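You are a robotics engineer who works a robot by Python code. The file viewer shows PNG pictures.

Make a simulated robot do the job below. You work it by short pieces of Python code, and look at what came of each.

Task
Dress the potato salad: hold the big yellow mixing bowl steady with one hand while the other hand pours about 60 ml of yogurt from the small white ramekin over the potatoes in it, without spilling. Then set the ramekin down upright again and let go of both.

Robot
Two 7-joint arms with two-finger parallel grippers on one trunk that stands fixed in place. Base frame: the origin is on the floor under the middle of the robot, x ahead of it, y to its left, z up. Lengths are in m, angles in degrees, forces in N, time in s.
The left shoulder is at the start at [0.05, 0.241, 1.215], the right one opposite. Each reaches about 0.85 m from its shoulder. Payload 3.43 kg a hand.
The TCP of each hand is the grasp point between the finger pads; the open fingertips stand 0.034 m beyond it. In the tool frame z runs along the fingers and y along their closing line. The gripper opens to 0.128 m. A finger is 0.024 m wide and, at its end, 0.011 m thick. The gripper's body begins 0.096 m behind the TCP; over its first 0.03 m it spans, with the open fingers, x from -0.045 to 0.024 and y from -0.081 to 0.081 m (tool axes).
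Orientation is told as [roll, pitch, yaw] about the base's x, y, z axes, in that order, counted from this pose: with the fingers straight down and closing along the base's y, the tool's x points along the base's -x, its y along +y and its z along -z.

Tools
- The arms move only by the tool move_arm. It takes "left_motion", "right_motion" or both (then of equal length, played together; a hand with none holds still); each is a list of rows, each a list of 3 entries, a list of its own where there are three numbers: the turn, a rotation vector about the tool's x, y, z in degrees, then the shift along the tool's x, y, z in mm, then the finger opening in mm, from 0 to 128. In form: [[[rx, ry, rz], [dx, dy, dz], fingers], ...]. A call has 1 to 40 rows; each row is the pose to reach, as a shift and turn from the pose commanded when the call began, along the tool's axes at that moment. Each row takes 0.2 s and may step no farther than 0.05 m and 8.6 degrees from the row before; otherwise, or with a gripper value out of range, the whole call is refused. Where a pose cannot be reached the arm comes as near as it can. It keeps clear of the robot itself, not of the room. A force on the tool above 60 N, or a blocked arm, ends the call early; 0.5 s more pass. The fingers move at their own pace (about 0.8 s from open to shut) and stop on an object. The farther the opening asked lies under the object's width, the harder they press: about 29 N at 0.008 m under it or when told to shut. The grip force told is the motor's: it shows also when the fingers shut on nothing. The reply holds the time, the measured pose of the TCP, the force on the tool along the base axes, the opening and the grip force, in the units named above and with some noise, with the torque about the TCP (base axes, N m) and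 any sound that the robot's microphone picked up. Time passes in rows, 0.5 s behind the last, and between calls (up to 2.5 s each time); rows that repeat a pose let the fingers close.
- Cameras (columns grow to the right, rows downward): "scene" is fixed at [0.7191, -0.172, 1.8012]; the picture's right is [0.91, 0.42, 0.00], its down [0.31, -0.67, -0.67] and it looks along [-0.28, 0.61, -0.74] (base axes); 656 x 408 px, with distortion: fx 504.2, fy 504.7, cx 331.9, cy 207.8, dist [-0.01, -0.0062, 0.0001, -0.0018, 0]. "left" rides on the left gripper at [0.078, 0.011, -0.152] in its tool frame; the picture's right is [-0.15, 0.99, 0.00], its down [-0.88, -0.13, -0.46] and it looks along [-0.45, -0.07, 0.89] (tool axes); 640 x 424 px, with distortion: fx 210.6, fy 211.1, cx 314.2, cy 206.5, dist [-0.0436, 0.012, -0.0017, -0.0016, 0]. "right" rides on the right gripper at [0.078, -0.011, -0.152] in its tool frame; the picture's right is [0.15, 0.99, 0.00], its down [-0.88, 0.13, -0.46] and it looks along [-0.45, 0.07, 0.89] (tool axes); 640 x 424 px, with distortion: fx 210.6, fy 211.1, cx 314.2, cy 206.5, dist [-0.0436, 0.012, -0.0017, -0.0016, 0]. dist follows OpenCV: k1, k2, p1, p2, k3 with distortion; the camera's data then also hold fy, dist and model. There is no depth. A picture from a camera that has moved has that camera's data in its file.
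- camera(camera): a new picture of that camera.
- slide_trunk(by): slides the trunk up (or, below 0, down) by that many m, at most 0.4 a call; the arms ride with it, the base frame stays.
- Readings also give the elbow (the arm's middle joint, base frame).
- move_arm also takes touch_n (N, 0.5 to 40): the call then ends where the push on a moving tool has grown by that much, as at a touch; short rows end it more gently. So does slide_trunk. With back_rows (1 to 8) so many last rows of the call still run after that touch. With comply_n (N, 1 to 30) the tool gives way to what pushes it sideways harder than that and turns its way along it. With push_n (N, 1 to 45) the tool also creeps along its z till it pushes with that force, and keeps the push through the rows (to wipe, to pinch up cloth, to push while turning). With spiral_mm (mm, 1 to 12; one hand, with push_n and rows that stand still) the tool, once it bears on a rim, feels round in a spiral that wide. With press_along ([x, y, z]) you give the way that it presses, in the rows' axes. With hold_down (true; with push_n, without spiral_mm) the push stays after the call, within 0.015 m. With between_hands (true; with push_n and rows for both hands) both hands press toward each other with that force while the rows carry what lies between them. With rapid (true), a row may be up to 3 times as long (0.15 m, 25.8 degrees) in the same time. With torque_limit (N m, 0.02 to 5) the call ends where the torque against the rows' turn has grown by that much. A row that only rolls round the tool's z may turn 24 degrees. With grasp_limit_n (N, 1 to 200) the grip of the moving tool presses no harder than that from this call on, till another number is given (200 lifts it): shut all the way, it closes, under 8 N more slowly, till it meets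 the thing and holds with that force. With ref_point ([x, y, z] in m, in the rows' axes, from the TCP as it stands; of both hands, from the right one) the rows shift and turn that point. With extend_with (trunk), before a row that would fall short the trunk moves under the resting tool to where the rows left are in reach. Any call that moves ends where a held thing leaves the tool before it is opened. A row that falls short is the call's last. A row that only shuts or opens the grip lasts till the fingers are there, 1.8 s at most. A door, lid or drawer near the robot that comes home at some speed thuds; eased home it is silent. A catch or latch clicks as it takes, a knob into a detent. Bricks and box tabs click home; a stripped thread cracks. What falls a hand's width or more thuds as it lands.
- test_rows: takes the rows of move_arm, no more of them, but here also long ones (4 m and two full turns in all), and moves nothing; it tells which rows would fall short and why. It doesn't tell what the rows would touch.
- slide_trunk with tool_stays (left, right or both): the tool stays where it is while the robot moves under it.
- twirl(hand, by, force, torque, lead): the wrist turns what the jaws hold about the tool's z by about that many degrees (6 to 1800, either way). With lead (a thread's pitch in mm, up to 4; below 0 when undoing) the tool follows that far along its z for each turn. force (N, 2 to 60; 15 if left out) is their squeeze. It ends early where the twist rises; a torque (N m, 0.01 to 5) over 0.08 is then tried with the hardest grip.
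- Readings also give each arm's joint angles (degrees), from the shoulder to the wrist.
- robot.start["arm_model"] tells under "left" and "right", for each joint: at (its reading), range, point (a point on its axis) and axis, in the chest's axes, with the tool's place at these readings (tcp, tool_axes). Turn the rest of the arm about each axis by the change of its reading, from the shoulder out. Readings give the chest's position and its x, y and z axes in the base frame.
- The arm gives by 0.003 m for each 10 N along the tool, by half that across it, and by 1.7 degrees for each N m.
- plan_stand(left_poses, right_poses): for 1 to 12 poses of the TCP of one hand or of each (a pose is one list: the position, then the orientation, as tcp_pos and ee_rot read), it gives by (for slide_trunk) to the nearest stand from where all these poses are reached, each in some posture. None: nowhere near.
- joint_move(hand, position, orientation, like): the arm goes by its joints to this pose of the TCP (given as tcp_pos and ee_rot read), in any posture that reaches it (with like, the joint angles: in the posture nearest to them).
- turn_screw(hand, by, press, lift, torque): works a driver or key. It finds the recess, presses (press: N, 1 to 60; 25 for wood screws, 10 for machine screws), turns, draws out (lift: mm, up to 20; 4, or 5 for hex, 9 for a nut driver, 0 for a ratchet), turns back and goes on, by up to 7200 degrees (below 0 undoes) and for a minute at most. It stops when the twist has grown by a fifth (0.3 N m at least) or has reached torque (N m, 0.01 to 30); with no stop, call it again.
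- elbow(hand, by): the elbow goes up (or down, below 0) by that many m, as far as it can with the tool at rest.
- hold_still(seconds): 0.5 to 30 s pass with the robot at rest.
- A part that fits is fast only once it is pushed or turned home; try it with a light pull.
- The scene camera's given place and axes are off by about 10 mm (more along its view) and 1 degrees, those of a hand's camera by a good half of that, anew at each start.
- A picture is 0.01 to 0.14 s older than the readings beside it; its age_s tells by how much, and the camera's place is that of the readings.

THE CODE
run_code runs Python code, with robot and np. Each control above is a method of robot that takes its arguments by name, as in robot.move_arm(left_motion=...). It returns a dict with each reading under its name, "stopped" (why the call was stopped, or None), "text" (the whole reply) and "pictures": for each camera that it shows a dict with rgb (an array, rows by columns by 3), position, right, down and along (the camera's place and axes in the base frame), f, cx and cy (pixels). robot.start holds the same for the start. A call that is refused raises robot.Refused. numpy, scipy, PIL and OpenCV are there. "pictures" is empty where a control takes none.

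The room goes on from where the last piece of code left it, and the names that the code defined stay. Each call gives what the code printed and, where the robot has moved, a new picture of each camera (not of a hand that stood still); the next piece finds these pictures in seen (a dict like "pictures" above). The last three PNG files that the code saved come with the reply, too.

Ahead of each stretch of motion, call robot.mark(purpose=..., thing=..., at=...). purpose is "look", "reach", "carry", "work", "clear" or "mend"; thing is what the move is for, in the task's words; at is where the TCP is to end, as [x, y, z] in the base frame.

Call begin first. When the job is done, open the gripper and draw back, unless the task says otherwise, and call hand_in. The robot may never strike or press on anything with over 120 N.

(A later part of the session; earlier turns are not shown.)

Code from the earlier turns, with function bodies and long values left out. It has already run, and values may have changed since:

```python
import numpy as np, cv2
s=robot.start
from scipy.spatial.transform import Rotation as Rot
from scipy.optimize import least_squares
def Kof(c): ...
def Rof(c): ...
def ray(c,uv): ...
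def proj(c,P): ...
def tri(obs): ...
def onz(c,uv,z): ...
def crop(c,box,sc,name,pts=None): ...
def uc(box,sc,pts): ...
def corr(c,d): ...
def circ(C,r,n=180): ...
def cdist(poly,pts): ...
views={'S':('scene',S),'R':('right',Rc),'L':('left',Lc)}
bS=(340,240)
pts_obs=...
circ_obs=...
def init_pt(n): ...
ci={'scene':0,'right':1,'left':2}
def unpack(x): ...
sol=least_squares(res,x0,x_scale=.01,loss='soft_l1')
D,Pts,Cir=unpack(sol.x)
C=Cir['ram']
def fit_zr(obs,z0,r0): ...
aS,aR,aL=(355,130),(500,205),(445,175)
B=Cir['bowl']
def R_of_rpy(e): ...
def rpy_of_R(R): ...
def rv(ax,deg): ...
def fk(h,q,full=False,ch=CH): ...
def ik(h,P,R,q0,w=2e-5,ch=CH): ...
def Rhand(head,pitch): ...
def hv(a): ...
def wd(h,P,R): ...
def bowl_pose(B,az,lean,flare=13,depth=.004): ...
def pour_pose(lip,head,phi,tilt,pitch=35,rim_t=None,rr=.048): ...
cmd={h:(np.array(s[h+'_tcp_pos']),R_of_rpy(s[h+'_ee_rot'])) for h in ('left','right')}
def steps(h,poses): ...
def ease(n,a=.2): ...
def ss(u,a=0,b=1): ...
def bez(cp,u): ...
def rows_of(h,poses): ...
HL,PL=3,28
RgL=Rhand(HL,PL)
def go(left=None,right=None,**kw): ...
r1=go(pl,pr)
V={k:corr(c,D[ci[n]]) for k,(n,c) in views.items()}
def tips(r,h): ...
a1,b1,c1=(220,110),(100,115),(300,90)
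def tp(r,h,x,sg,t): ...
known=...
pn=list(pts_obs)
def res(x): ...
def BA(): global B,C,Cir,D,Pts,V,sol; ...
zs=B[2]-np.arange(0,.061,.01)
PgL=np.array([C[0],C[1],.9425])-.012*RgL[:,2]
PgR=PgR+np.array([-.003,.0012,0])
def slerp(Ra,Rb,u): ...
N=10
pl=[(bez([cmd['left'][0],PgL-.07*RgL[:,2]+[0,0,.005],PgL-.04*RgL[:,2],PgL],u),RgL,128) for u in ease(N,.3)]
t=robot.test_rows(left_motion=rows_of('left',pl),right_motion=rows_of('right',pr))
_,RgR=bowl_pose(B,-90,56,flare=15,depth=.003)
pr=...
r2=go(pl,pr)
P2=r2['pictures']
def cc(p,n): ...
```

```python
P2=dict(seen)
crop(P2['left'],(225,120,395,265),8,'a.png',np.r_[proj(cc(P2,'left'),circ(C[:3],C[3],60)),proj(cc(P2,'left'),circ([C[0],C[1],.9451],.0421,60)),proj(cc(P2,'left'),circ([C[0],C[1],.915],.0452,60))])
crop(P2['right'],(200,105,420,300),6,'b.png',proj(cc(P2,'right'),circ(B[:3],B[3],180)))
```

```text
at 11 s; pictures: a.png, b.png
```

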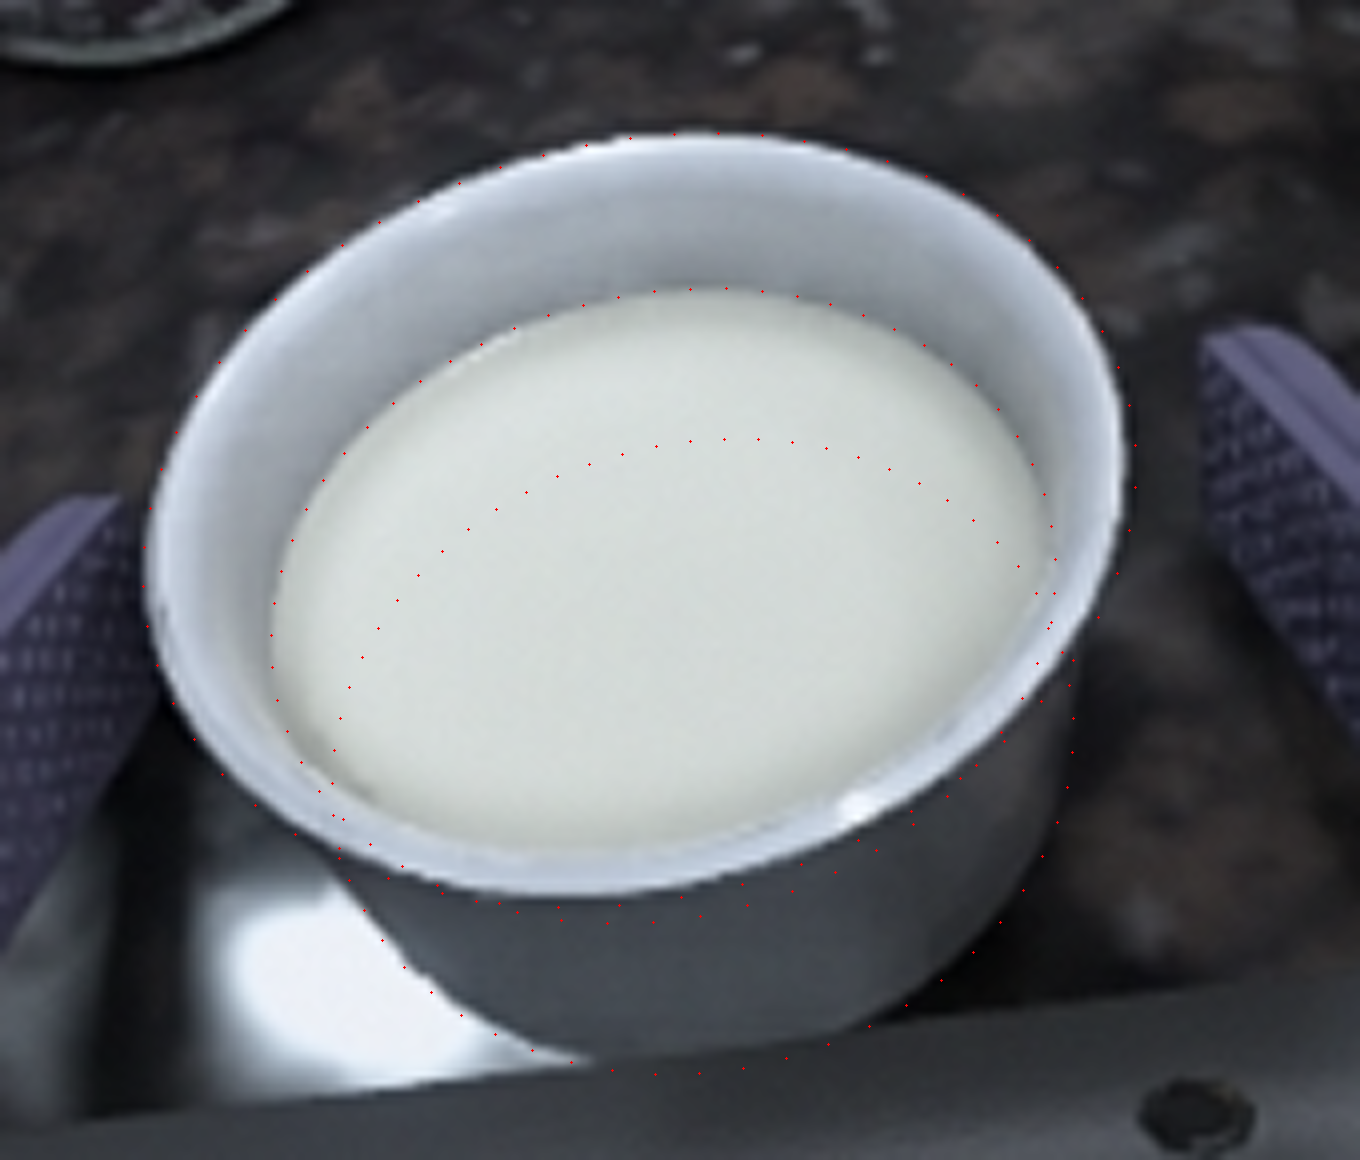

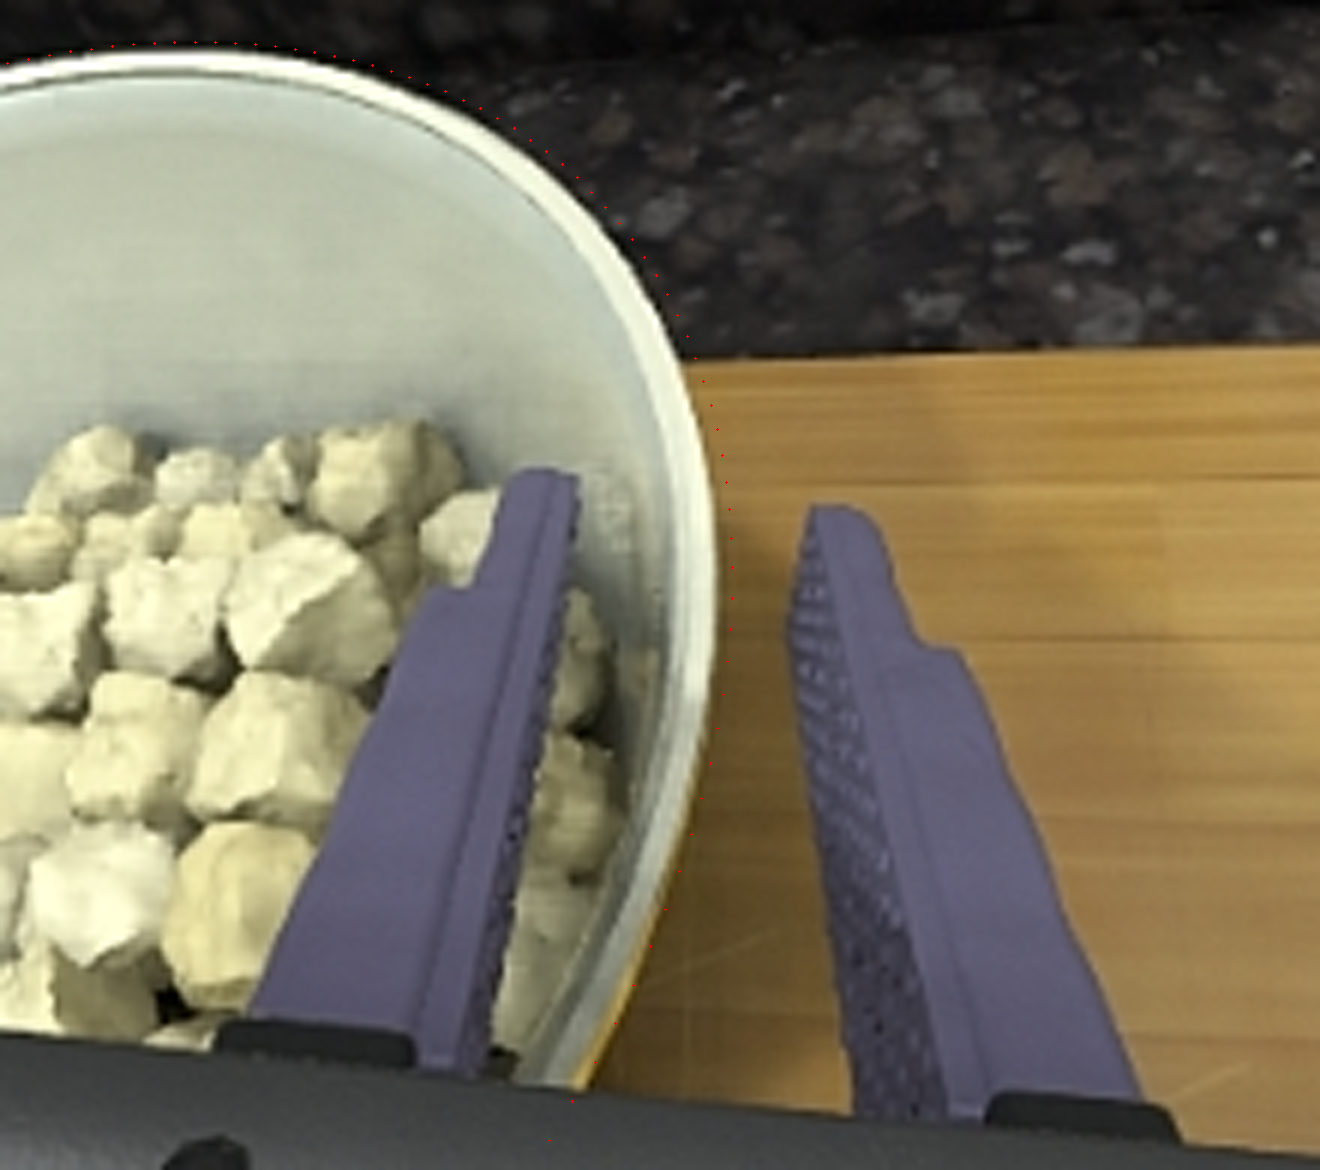

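```python
PgL=PgL+np.array([0,.0006,0]);PgR=PgR+np.array([0,.0018,0])
robot.mark(purpose='reach',thing='small white ramekin and big yellow mixing bowl',at=PgL.tolist())
r3=go([(PgL,RgL,0)]*2,[(PgR,RgR,0)]*2,grasp_limit_n=25)
```

```text
clock: 12.8
left_tcp_pos: [0.4694, 0.736, 0.9471]
left_ee_rot: [0.0, 61.9, -177.0]
left_wrist_force: [0.3, 0.8, 0.3]
left_torque: [-0.01, -0.01, 0.05]
left_gripper_width: 0.0941
left_finger_force: 23.4
left_joint angles: [59.7, 90.5, -95.9, 59.1, 16.1, 29.8, -102.4]
left_elbow: [0.0632, 0.5509, 1.2019]
right_tcp_pos: [0.7286, 0.1322, 1.0714]
right_ee_rot: [-25.8, 53.3, 159.0]
right_wrist_force: [1.1, 0.7, 0.5]
right_torque: [-0.02, 0.0, -0.02]
right_gripper_width: 0.0114
right_finger_force: 0.4
right_joint angles: [93.8, -17.2, -105.0, 37.8, -126.5, 47.8, 85.4]
right_elbow: [0.3403, -0.1314, 1.2289]
left joints allow a turn about the tool's z of: [70.0, -270.0]
right joints allow a turn about the tool's z of: [90.0, -30.0]
trunk travel left (down, up): [-0.386, 0.015]
chest position: [-0.0002, -0.0002, 1.2147]
chest axes: [[1.0, 0.0, 0.0], [0.0, 1.0, -0.0001], [0.0, 0.0001, 1.0]]
left err mm [ 0.8116 -0.4466 -1.0337] deg [-0.0052  0.0999 -0.    ]
right err mm [ 0.3251 -0.2897 -0.0492] deg [ 0.0765 -0.1306  0.1509]
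at 13 s; pictures: scene, right, left
```

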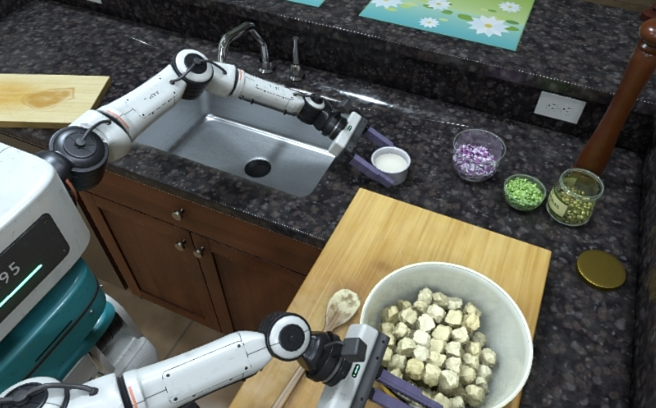

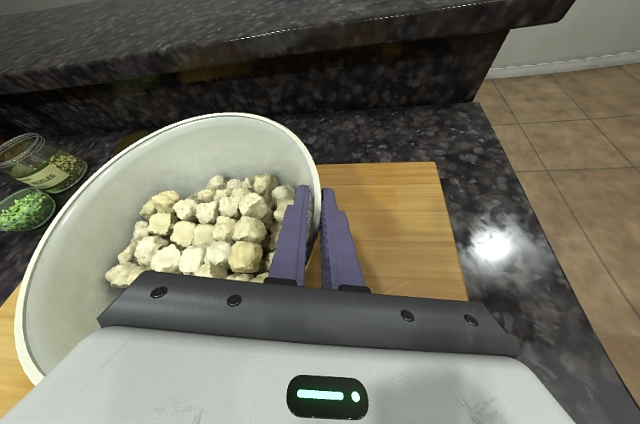

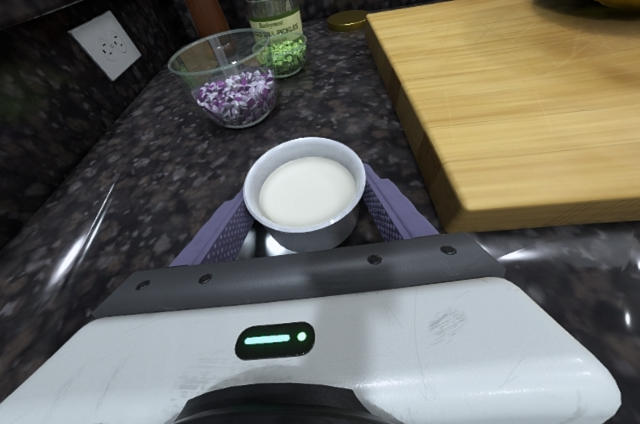

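```python
P3=dict(seen)
r=robot.camera(camera='right');print(r['text']);print(r.keys())
crop(r['pictures']['right'],(230,140,400,300),6,'b.png')
```

```text
taken
dict_keys(['stopped', 'text', 'taken', 'pictures'])
at 13 s; pictures: b.png
```

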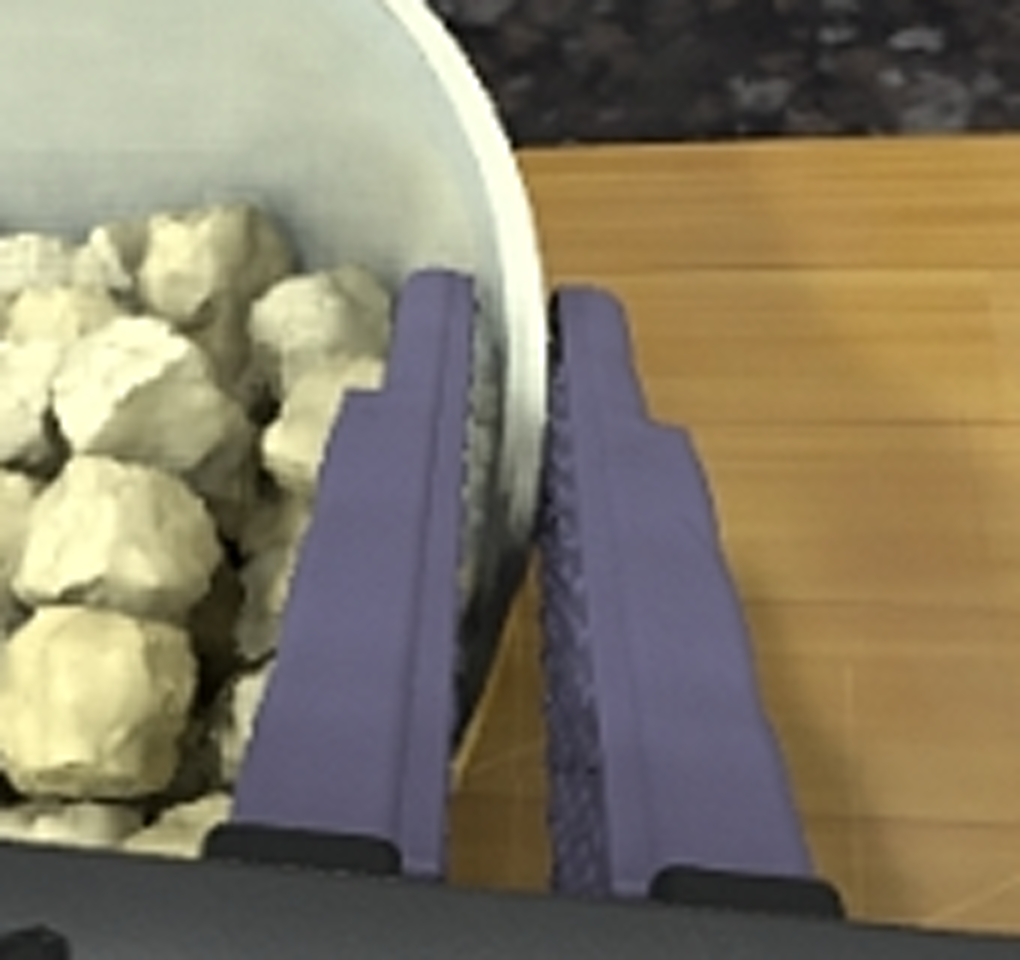

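```python
r=robot.hold_still(seconds=1.0);print(r['text']);print(r['left_wrist_force'])
```

```text
clock: 13.9
left_tcp_pos: [0.4694, 0.736, 0.9471]
left_ee_rot: [0.0, 61.9, -177.0]
left_wrist_force: [0.3, 0.2, 1.0]
left_mean force: [-0.07, -0.37, 0.09]
left_torque: [-0.02, 0.0, -0.09]
left_gripper_width: 0.0941
left_finger_force: 23.8
left_joint angles: [59.7, 90.5, -95.9, 59.1, 16.1, 29.8, -102.4]
left_elbow: [0.0632, 0.5509, 1.2019]
right_tcp_pos: [0.7285, 0.1326, 1.0715]
right_ee_rot: [-25.5, 53.6, 159.4]
right_wrist_force: [-0.4, 1.7, 0.3]
right_mean force: [0.09, 1.29, 0.1]
right_torque: [-0.2, 0.03, 0.28]
right_gripper_width: 0.0099
right_finger_force: 23.2
right_joint angles: [93.8, -17.5, -105.1, 37.5, -126.4, 47.9, 84.9]
right_elbow: [0.3397, -0.1274, 1.23]
trunk travel left (down, up): [-0.386, 0.015]
chest position: [-0.0003, -0.0001, 1.2146]
chest axes: [[1.0, 0.0, 0.0001], [0.0, 1.0, -0.0002], [-0.0001, 0.0002, 1.0]]
[0.3, 0.2, 1.0]
at 14 s; pictures: scene
```

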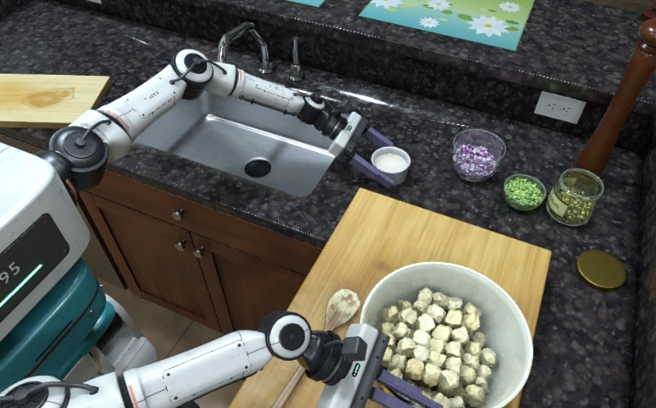

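```python
from scipy.spatial import cKDTree
def meas(r,h='left'): return np.array(r[h+'_tcp_pos']),R_of_rpy(r[h+'_ee_rot'])
Pm,Rm=meas(r);Pgrasp_meas=Pm.copy()
rim_t=Rm.T@(np.array([C[0]+.0005,C[1],C[2]])-Pm);print(rim_t)
def boxpts(x,y,z,st=.01):
    g=[np.linspace(a,b,max(2,int((b-a)/st)+1)) for a,b in (x,y,z)];return np.stack(np.meshgrid(*g),-1).reshape(-1,3)
def handpts(w): return np.r_[boxpts((-.045,.024),(-.081,.081),(-.126,-.096)),boxpts((-.05,.04),(-.09,.09),(-.17,-.126)),boxpts((.04,.11),(-.04,.04),(-.19,-.135)),boxpts((-.045,.045),(-.045,.045),(-.28,-.17)),boxpts((-.012,.012),(w/2,w/2+.022),(-.096,.034)),boxpts((-.012,.012),(-w/2-.022,-w/2),(-.096,.034))]
TR=cKDTree(handpts(.01)@RgR.T+PgR);TB=cKDTree(circ(B[:3],B[3]))
HP,PHI=-35,-30
LIP=np.array([.715,.295,1.115])
def pp(t,dz=0,lip=None): return pour_pose((LIP if lip is None else lip)+[0,0,dz],HP,PHI,t,pitch=PL,rim_t=rim_t)
q=np.array(r['left_joint angles'])
Pe,Re=pp(0,.025)
N=28
pl=[(bez([PgL,PgL+[0,0,.17],[.56,.56,1.21],Pe+[-.04,.07,.04],Pe],u),Rhand(HL+(HP-HL)*ss(u,.1,1),PL),0) for u in ease(N,.35)]
print(steps('left',pl))
PP=np.array([PgL,PgL]+[p[0] for p in pl]+[Pe]);print('acc',np.linalg.norm(np.diff(PP,2,axis=0),axis=1).max()/.04)
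for P,R,g in pl[1::2]+[(*pp(t),0) for t in (20,30,40,50,60,70)]:
    q,e=ik('left',P,R,q);hp=handpts(.094)@R.T+P
    rb=(circ([0,0,-.05],.046,36)@RgL+rim_t)@R.T+P
    print(P,np.round(q),round(e,4),round(wd('left',P,R),3),'hands',round(TR.query(hp)[0].min(),3),'hand-bowl',round(TB.query(hp)[0].min(),3),'ram-bowl',round(TB.query(rb)[0].min(),3),round(rb[:,2].min(),3))
t=robot.test_rows(left_motion=rows_of('left',pl+[(*pp(t),0) for t in (20,30,40,50,60,70)]));print(t['text'])
```

```text
[0.0182 0.0001 0.0019]
(np.float64(0.029178983315066125), np.float64(3.021566899888382))
acc 0.12636570206871417
[0.4687 0.7362 0.9584] [  60.   92.  -95.   60.   13.   29. -100.] 0.0 0.548 hands 0.48 hand-bowl 0.344 ram-bowl 0.38 0.924
[0.4704 0.7329 0.9868] [ 60.  95. -89.  64.   2.  28. -90.] 0.0 0.539 hands 0.472 hand-bowl 0.331 ram-bowl 0.366 0.952
[0.4768 0.7208 1.027 ] [ 56.  98. -79.  70. -12.  26. -76.] 0.0 0.523 hands 0.455 hand-bowl 0.309 ram-bowl 0.341 0.992
[0.49   0.6958 1.0702] [ 50. 101. -66.  75. -26.  27. -61.] 0.0 0.507 hands 0.425 hand-bowl 0.276 ram-bowl 0.305 1.035
[0.51   0.6586 1.1082] [ 45. 101. -55.  80. -39.  29. -49.] 0.0 0.494 hands 0.381 hand-bowl 0.236 ram-bowl 0.26 1.073
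[0.5342 0.6139 1.1362] [ 44.  98. -45.  82. -51.  34. -39.] 0.0 0.487 hands 0.331 hand-bowl 0.192 ram-bowl 0.21 1.101
[0.5609 0.5653 1.154 ] [ 49.  91. -40.  83. -63.  42. -32.] 0.0 0.484 hands 0.28 hand-bowl 0.149 ram-bowl 0.159 1.119
[0.5886 0.5156 1.1624] [ 55.  82. -39.  82. -70.  48. -29.] 0.0 0.487 hands 0.229 hand-bowl 0.107 ram-bowl 0.108 1.128
[0.6159 0.4673 1.1623] [ 60.  74. -40.  80. -74.  52. -30.] 0.0 0.493 hands 0.183 hand-bowl 0.072 ram-bowl 0.066 1.127
[0.6412 0.423  1.1553] [ 63.  67. -42.  77. -77.  54. -31.] 0.0 0.502 hands 0.142 hand-bowl 0.054 ram-bowl 0.046 1.12
[0.6617 0.3873 1.1447] [ 65.  61. -44.  75. -78.  55. -33.] 0.0 0.51 hands 0.111 hand-bowl 0.045 ram-bowl 0.036 1.11
[0.676  0.3627 1.1343] [ 66.  58. -45.  73. -80.  54. -33.] 0.0 0.514 hands 0.089 hand-bowl 0.033 ram-bowl 0.025 1.099
[0.6839 0.3489 1.1273] [ 66.  56. -46.  72. -81.  53. -33.] 0.0 0.516 hands 0.08 hand-bowl 0.03 ram-bowl 0.02 1.092
[0.6864 0.3445 1.1248] [ 66.  55. -46.  72. -81.  53. -33.] 0.0 0.517 hands 0.077 hand-bowl 0.03 ram-bowl 0.02 1.09
[0.6857 0.3461 1.1202] [ 78.  51. -55.  70. -97.  67. -27.] 0.0 0.523 hands 0.083 hand-bowl 0.027 ram-bowl 0.023 1.069
[0.6864 0.3445 1.1303] [  85.   46.  -60.   67. -103.   75.  -26.] 0.0 0.531 hands 0.083 hand-bowl 0.04 ram-bowl 0.034 1.073
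[0.6879 0.3413 1.14  ] [  91.   41.  -64.   62. -108.   82.  -27.] 0.0 0.543 hands 0.075 hand-bowl 0.053 ram-bowl 0.043 1.078
[0.6901 0.3366 1.1489] [  95.   34.  -69.   56. -113.   88.  -30.] 0.0 0.557 hands 0.057 hand-bowl 0.055 ram-bowl 0.049 1.084
[0.6929 0.3306 1.1567] [  99.   27.  -74.   48. -117.   93.  -33.] 0.0 0.573 hands 0.037 hand-bowl 0.055 ram-bowl 0.055 1.092
[0.6962 0.3235 1.1633] [ 102.   18.  -79.   37. -121.   95.  -38.] 0.0 0.591 hands 0.019 hand-bowl 0.056 ram-bowl 0.061 1.1
every row is in reach
at 14 s; pictures: scene
```

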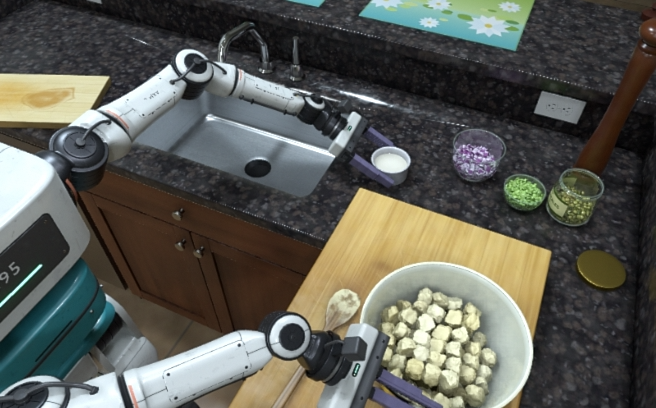

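```python
robot.mark(purpose='carry',thing='small white ramekin',at=Pe.tolist())
r4=go(pl)
w0=robot.hold_still(seconds=4.0);print(w0['left_mean force'],w0['right_mean force'],w0['left_gripper_width'])
```

```text
clock: 19.8
left_tcp_pos: [0.6856, 0.344, 1.1239]
left_ee_rot: [-0.3, 62.2, 144.7]
left_wrist_force: [-0.7, 0.2, -1.9]
left_torque: [0.02, 0.05, -0.02]
left_gripper_width: 0.0941
left_finger_force: 23.4
left_joint angles: [64.8, 54.6, -43.9, 72.1, -82.1, 53.2, -32.9]
left_elbow: [0.228, 0.4859, 1.1501]
right_tcp_pos: [0.7285, 0.1326, 1.0715]
right_ee_rot: [-25.4, 53.6, 159.5]
right_wrist_force: [-1.2, 1.3, 1.0]
right_torque: [-0.24, 0.11, 0.24]
right_gripper_width: 0.0099
right_finger_force: 23.8
right_joint angles: [93.8, -17.4, -105.1, 37.6, -126.5, 47.9, 85.0]
right_elbow: [0.3397, -0.1274, 1.23]
left joints allow a turn about the tool's z of: [140.0, -200.0]
trunk travel left (down, up): [-0.386, 0.015]
chest position: [-0.0001, 0.0001, 1.2151]
chest axes: [[1.0, 0.0, -0.0001], [0.0, 1.0, -0.0004], [0.0001, 0.0004, 1.0]]
left err mm [-0.7968 -0.4938 -0.914 ] deg [-0.0004 -0.2443 -0.0349]
right err mm [0.2251 0.1103 0.0508] deg [-0.2526 -0.3262  0.3301]
[-0.09, 0.01, -3.01] [-1.62, 1.51, 0.3] 0.0941
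at 24 s; pictures: scene, left
```

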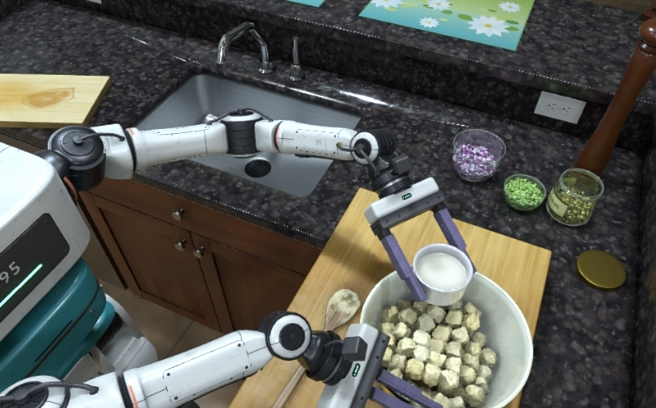

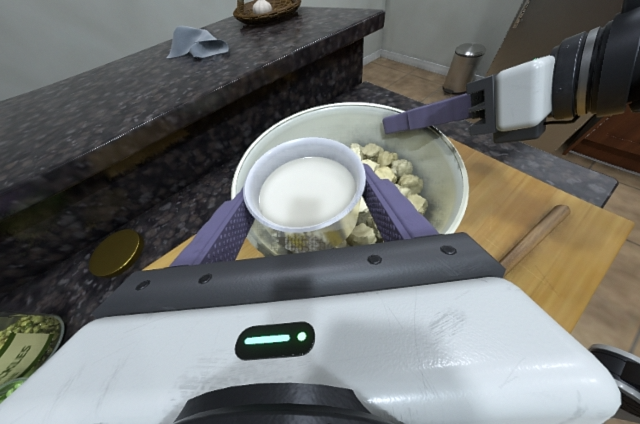

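```python
def shot(n,k=3):
    ps=[robot.camera(camera=n)['pictures'][n] for _ in range(k)]
    p=dict(ps[-1]);p['rgb']=np.mean([q['rgb'] for q in ps],0).round().astype(np.uint8);return corr(p,D[ci[n]])
L4=shot('left');R4=shot('right',1);S4=shot('scene',1)
Pm,Rm=meas(w0);rimw=Pm+Rm@rim_t;print(rimw)
def cropc(c,box,sc,name,pts=None,lo=110,hi=250):
    c2=dict(c);c2['rgb']=np.clip((c['rgb'].astype(float)-lo)*255/(hi-lo),0,255).astype(np.uint8);crop(c2,box,sc,name,pts)
cropc(L4,(235,128,375,243),10,'a.png',np.r_[proj(L4,circ(rimw,.0485,60)),proj(L4,circ(rimw-[0,0,.0172],.0421,60))])
crop(R4,(0,60,260,300),5,'b.png',np.r_[proj(R4,circ(rimw,.0485,60)),proj(R4,circ(rimw-[0,0,.049],.045,60))])
crop(S4,(395,230,490,320),10,'c.png',np.r_[proj(S4,circ(rimw,.0485,60)),proj(S4,circ(rimw-[0,0,.0172],.0421,60))])
```

```text
[0.6938 0.3379 1.139 ]
at 24 s; pictures: a.png, b.png, c.png
```

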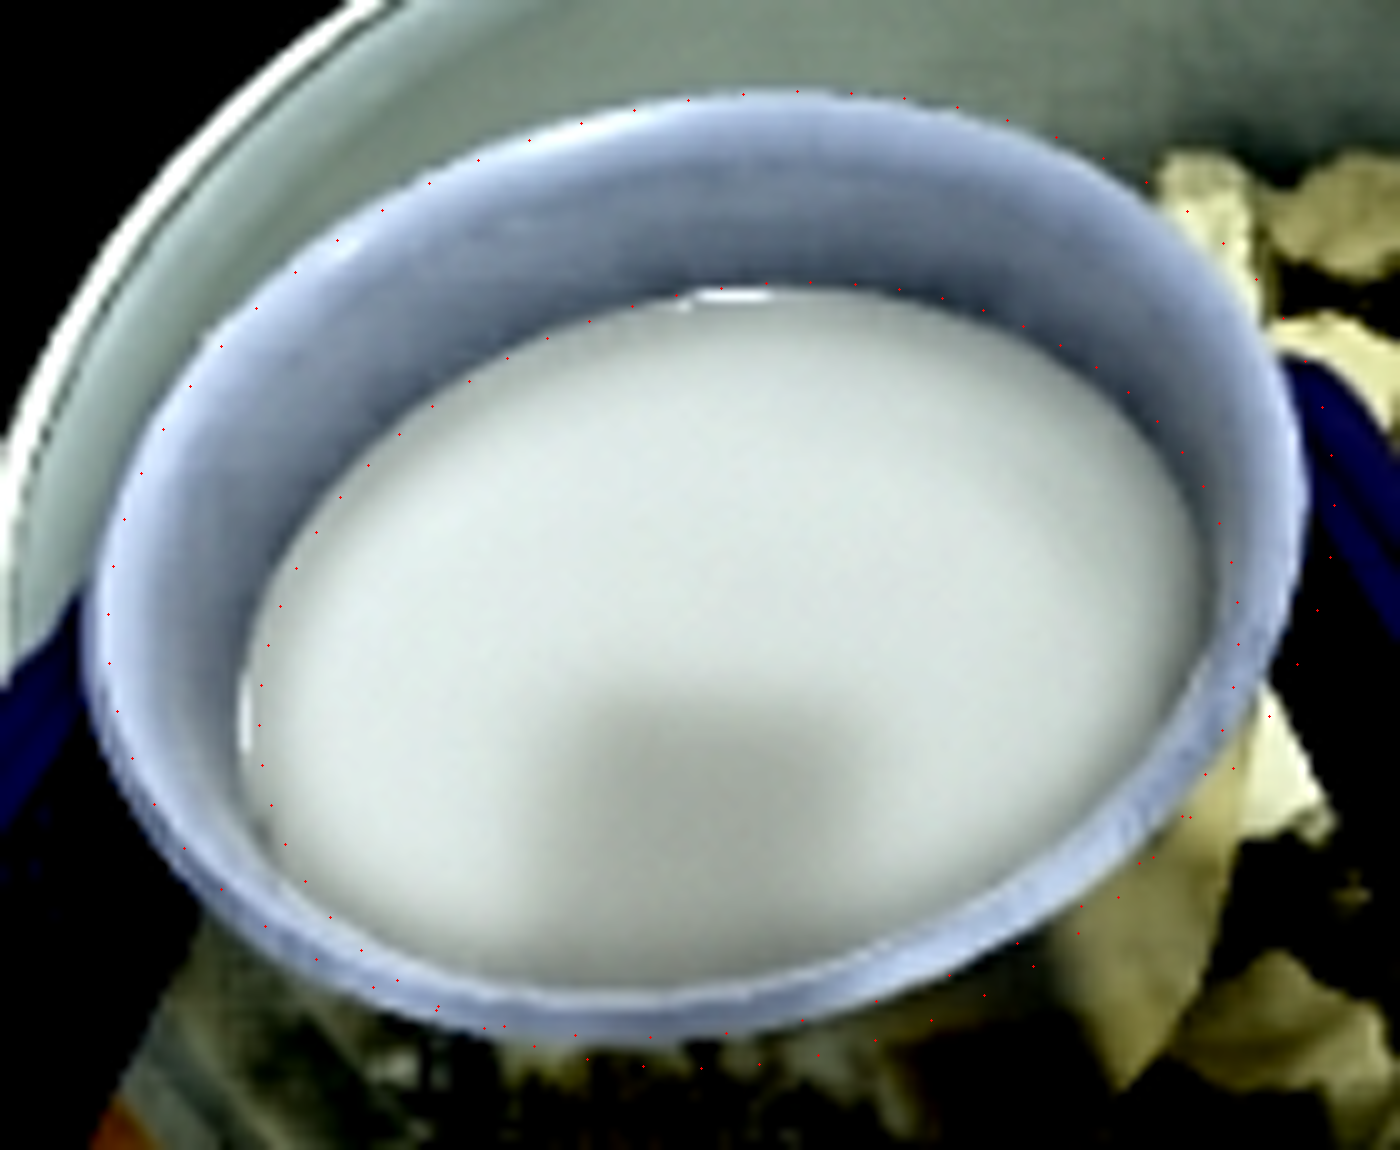

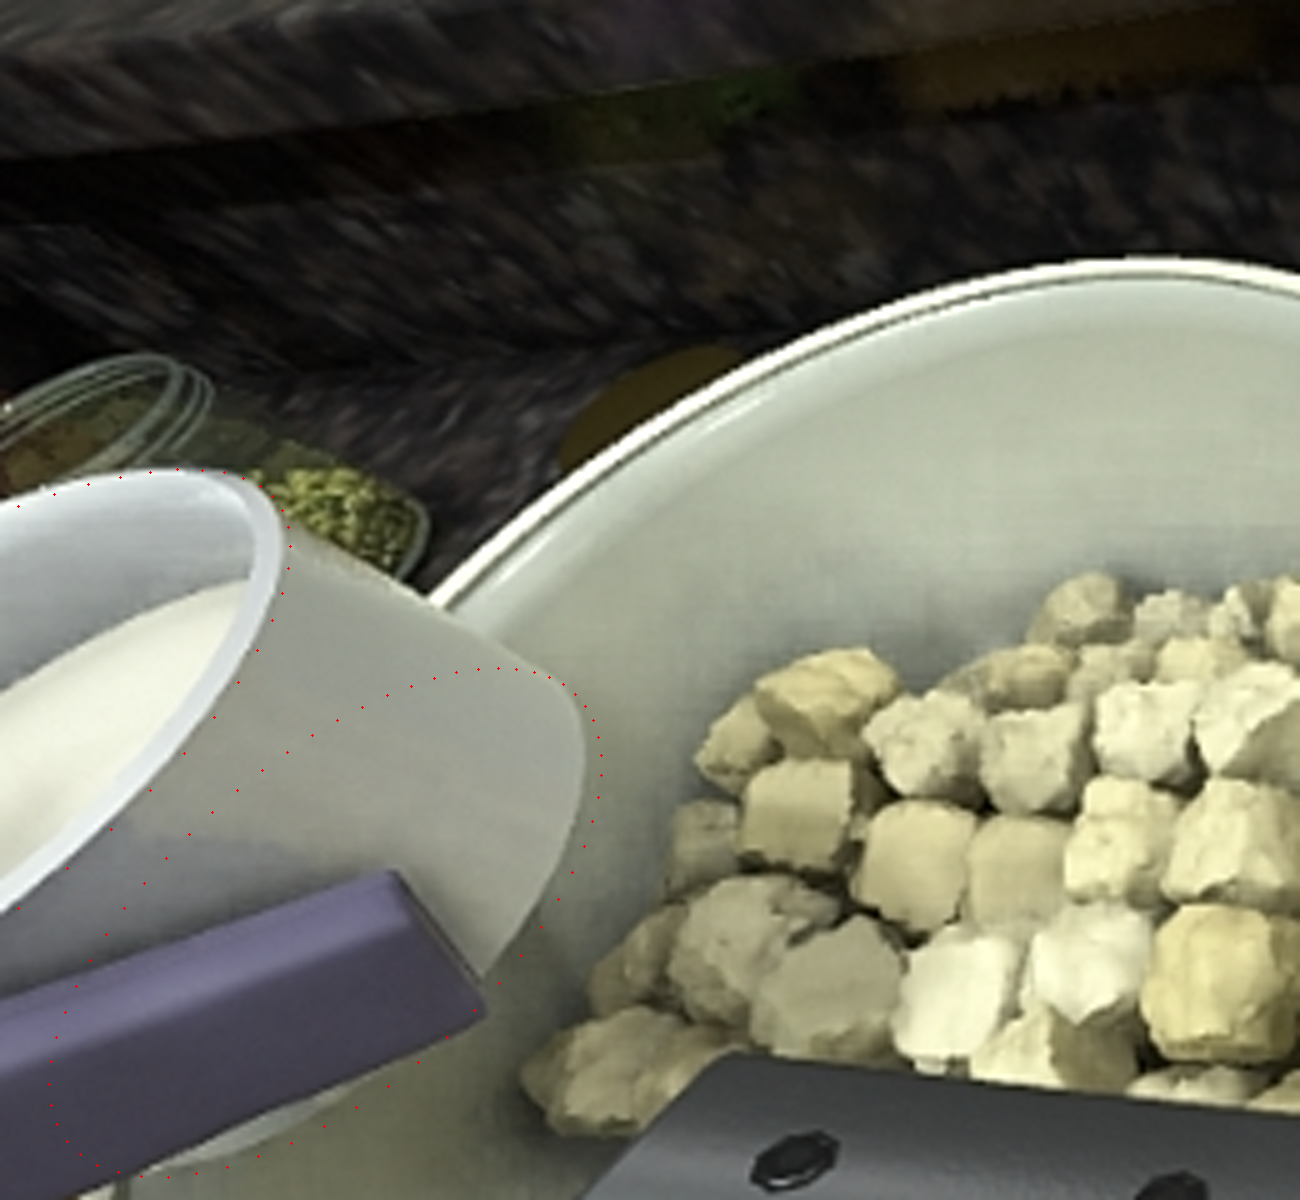

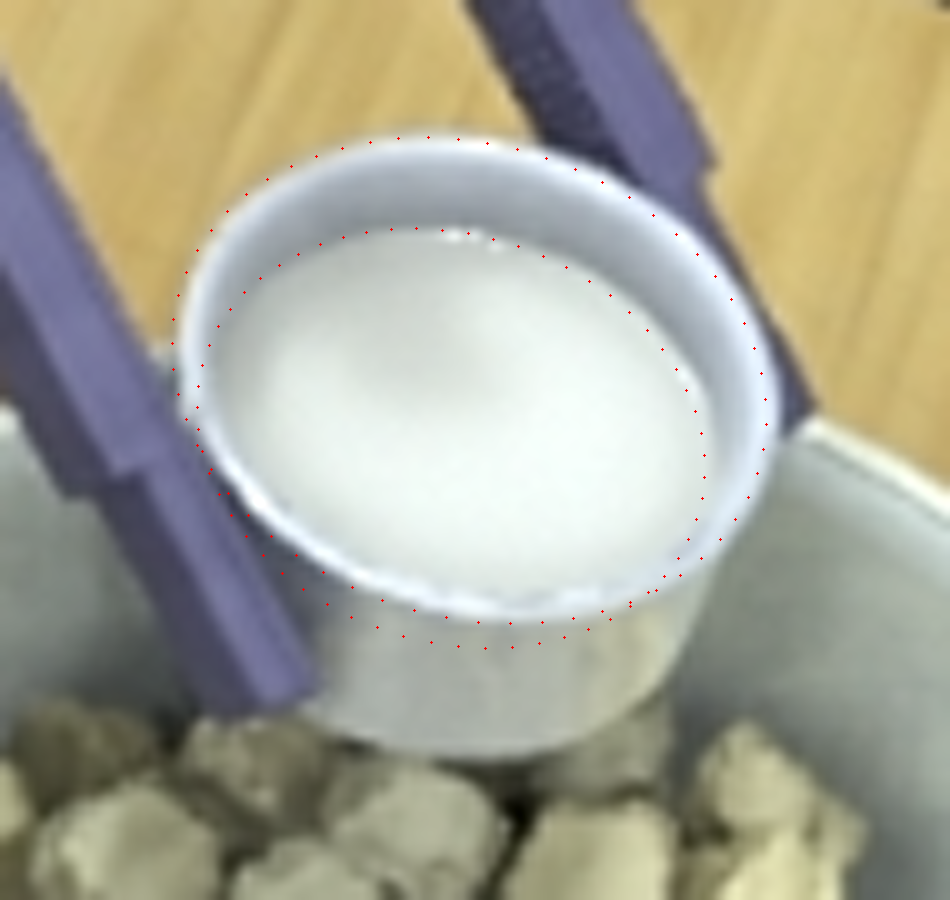

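```python
a4=(235,128)
outer=uc(a4,10,[(80,620),(105,505),(170,390),(260,298),(400,190),(550,127),(700,94),(800,89),(950,107),(1080,165),(1190,245),(1275,355),(1310,495),(1290,625),(1220,755),(1120,860),(1000,945),(850,1012),(650,1047),(480,1035),(330,985),(210,900),(120,775)])
inner=uc(a4,10,[(1205,665),(1150,750),(1050,850),(940,915),(800,970),(630,987),(480,978),(370,935)])
liq=uc(a4,10,[(238,720),(255,612),(310,510),(400,420),(500,355),(620,308),(790,285),(920,297),(1030,340),(1120,405),(1185,495),(1205,580)])
def f(x):
    c=rimw+x[:3]
    return np.r_[cdist(proj(L4,circ(c,x[3])),outer),cdist(proj(L4,circ(c,x[4])),inner),cdist(proj(L4,circ(c-[0,0,x[5]],x[6])),liq),x[2]/.001*.3]
so=least_squares(f,[0,0,0,.048,.044,.017,.042],x_scale=.01);print(so.x,np.round(so.fun,1))
rim_t=Rm.T@(rimw+so.x[:3]-Pm);Rram_t=Rm.T@rv([0,0,1],HP+PHI)   # ramekin axes in the tool frame; x toward the lip
r_in,d0,r_l=so.x[4:7]
def rin(d): return r_l+(d0-d)*.065
g=np.arange(-.046,.046,.0004)+.0002;GX,GY=np.meshgrid(g,g);GR=np.hypot(GX,GY)
def vol(dc,ax,ay=0,H=.043):
    floor=np.minimum(H,d0+(r_l-GR)/.065)
    top=np.maximum(0,dc-ax*GX-ay*GY)
    return np.clip(floor-top,0,None).sum()*.0004**2*1e6
for H in (.040,.043,.045):
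    print(H,round(vol(d0,0,0,H)),[(t,round(vol(d0,0,0,H)-vol(rin(0)*np.tan(np.radians(t)),np.tan(np.radians(t)),0,H))) for t in (20,22,25,28,30,32,34,36,38,40,45)])
```

```text
[ 0.0009  0.0016 -0.      0.0485  0.0444  0.0166  0.0418] [ 0.4  0.3 -0.1 -0.7  0.2  0.3  0.6  0.7  0.7 -0.4 -0.6 -0.2 -0.   0.1 -0.1 -0.2  0.1  0.5  0.4  0.3 -0.1 -0.6 -0.7 -0.4 -0.2  0.3  0.2  0.6 -0.1  0.3 -0.5
  0.   0.3  0.2 -0.2 -0.2 -0.2 -0.2  0.2  0.1  0.2  0.2 -0.4 -0. ]
0.04 124 [(20, -7), (22, 3), (25, 17), (28, 31), (30, 40), (32, 48), (34, 55), (36, 62), (38, 68), (40, 73), (45, 84)]
0.043 139 [(20, -7), (22, 3), (25, 17), (28, 32), (30, 41), (32, 50), (34, 58), (36, 66), (38, 73), (40, 79), (45, 92)]
0.045 149 [(20, -7), (22, 3), (25, 17), (28, 32), (30, 42), (32, 51), (34, 60), (36, 68), (38, 76), (40, 83), (45, 97)]
at 24 s; pictures: none, as the robot has not moved
```

```python
def dzof(t): return .025*(1-ss(t,0,28))
def pt(t): return (*pp(t,dzof(t)),0)
ts=[1,3,6,9,12,15,17.5,20,22,24,25.5,27,28.5,30,31.2,32]
pl=[pt(t) for t in ts];print(steps('left',pl))
robot.mark(purpose='work',thing='yogurt from the small white ramekin',at=pl[-1][0].tolist())
r5=go(pl)
def ramframe(r):
    P,R=meas(r);return P+R@rim_t,R@Rram_t
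def tilt_of(r):
    o,A=ramframe(r);up=A.T@np.array([0,0,1.]);return np.degrees(np.arctan2(-up[0],up[2])),np.degrees(np.arctan2(-up[1],up[2]))
print(tilt_of(r5))
```

```text
(np.float64(0.00195620076826604), np.float64(3.0000000000000027))
clock: 27.2
left_tcp_pos: [0.6867, 0.3417, 1.1319]
left_ee_rot: [-18.1, 32.2, 131.1]
left_wrist_force: [0.1, 0.2, -3.6]
left_torque: [-0.06, 0.05, 0.01]
left_gripper_width: 0.0941
left_finger_force: 23.7
left_joint angles: [85.4, 44.9, -59.2, 66.3, -105.0, 77.1, -26.3]
left_elbow: [0.2828, 0.4497, 1.206]
right_tcp_pos: [0.7285, 0.1326, 1.0715]
right_ee_rot: [-25.3, 53.4, 159.4]
right_wrist_force: [-3.1, 1.2, -0.1]
right_torque: [-0.03, 0.02, 0.41]
right_gripper_width: 0.0099
right_finger_force: 23.5
right_joint angles: [93.8, -17.4, -105.0, 37.5, -126.4, 47.9, 84.8]
right_elbow: [0.3397, -0.1274, 1.23]
left joints allow a turn about the tool's z of: [140.0, -200.0]
trunk travel left (down, up): [-0.386, 0.015]
chest position: [-0.0001, -0.0001, 1.2151]
chest axes: [[1.0, 0.0, -0.0001], [0.0, 1.0, -0.0002], [0.0001, 0.0002, 1.0]]
left err mm [ 1.0566 -0.7666  0.17  ] deg [-0.0623  0.1182 -0.0928]
right err mm [0.2251 0.1103 0.0508] deg [-0.238  -0.1177  0.1501]
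(np.float64(32.12087098286098), np.float64(0.26120823230831985))
at 27 s; pictures: scene, left
```

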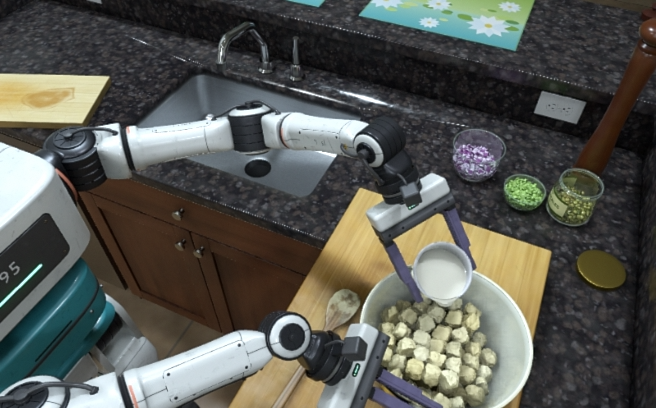

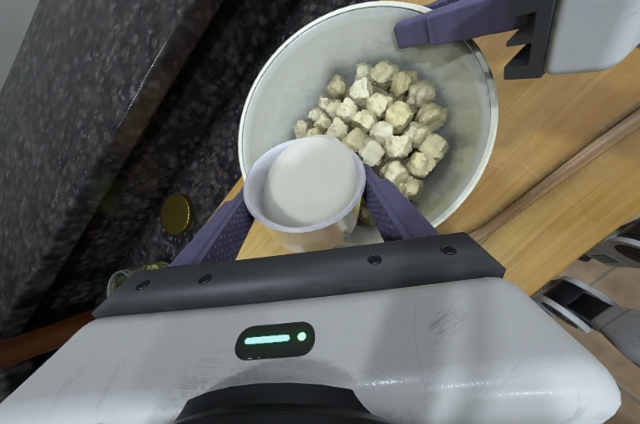

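```python
def edge3d(r,dc,ax,ay=0,n=90,H=.043):
    o,A=ramframe(r);t=np.linspace(0,2*np.pi,n+1);k=ax*np.cos(t)+ay*np.sin(t)
    rr=(r_l+(d0-dc)*.065)/(1-.065*k);d=np.clip(dc-k*rr,0,H);rr=rin(d)
    return np.c_[rr*np.cos(t),rr*np.sin(t),-d]@A.T+o
def look(r,pts=None):
    global Lx,Rx,Sx
    Lx=shot('left',1);Rx=shot('right',1);Sx=shot('scene',1)
    cropc(Lx,(235,123,375,243),10,'a.png',None if pts is None else proj(Lx,pts),lo=70,hi=230)
    crop(Rx,(0,80,280,300),5,'b.png',None if pts is None else proj(Rx,pts))
    crop(Sx,(385,230,500,365),8,'c.png')
look(r5,edge3d(r5,d0,np.tan(np.radians(22))))
```

```text
at 27 s; pictures: a.png, b.png, c.png
```

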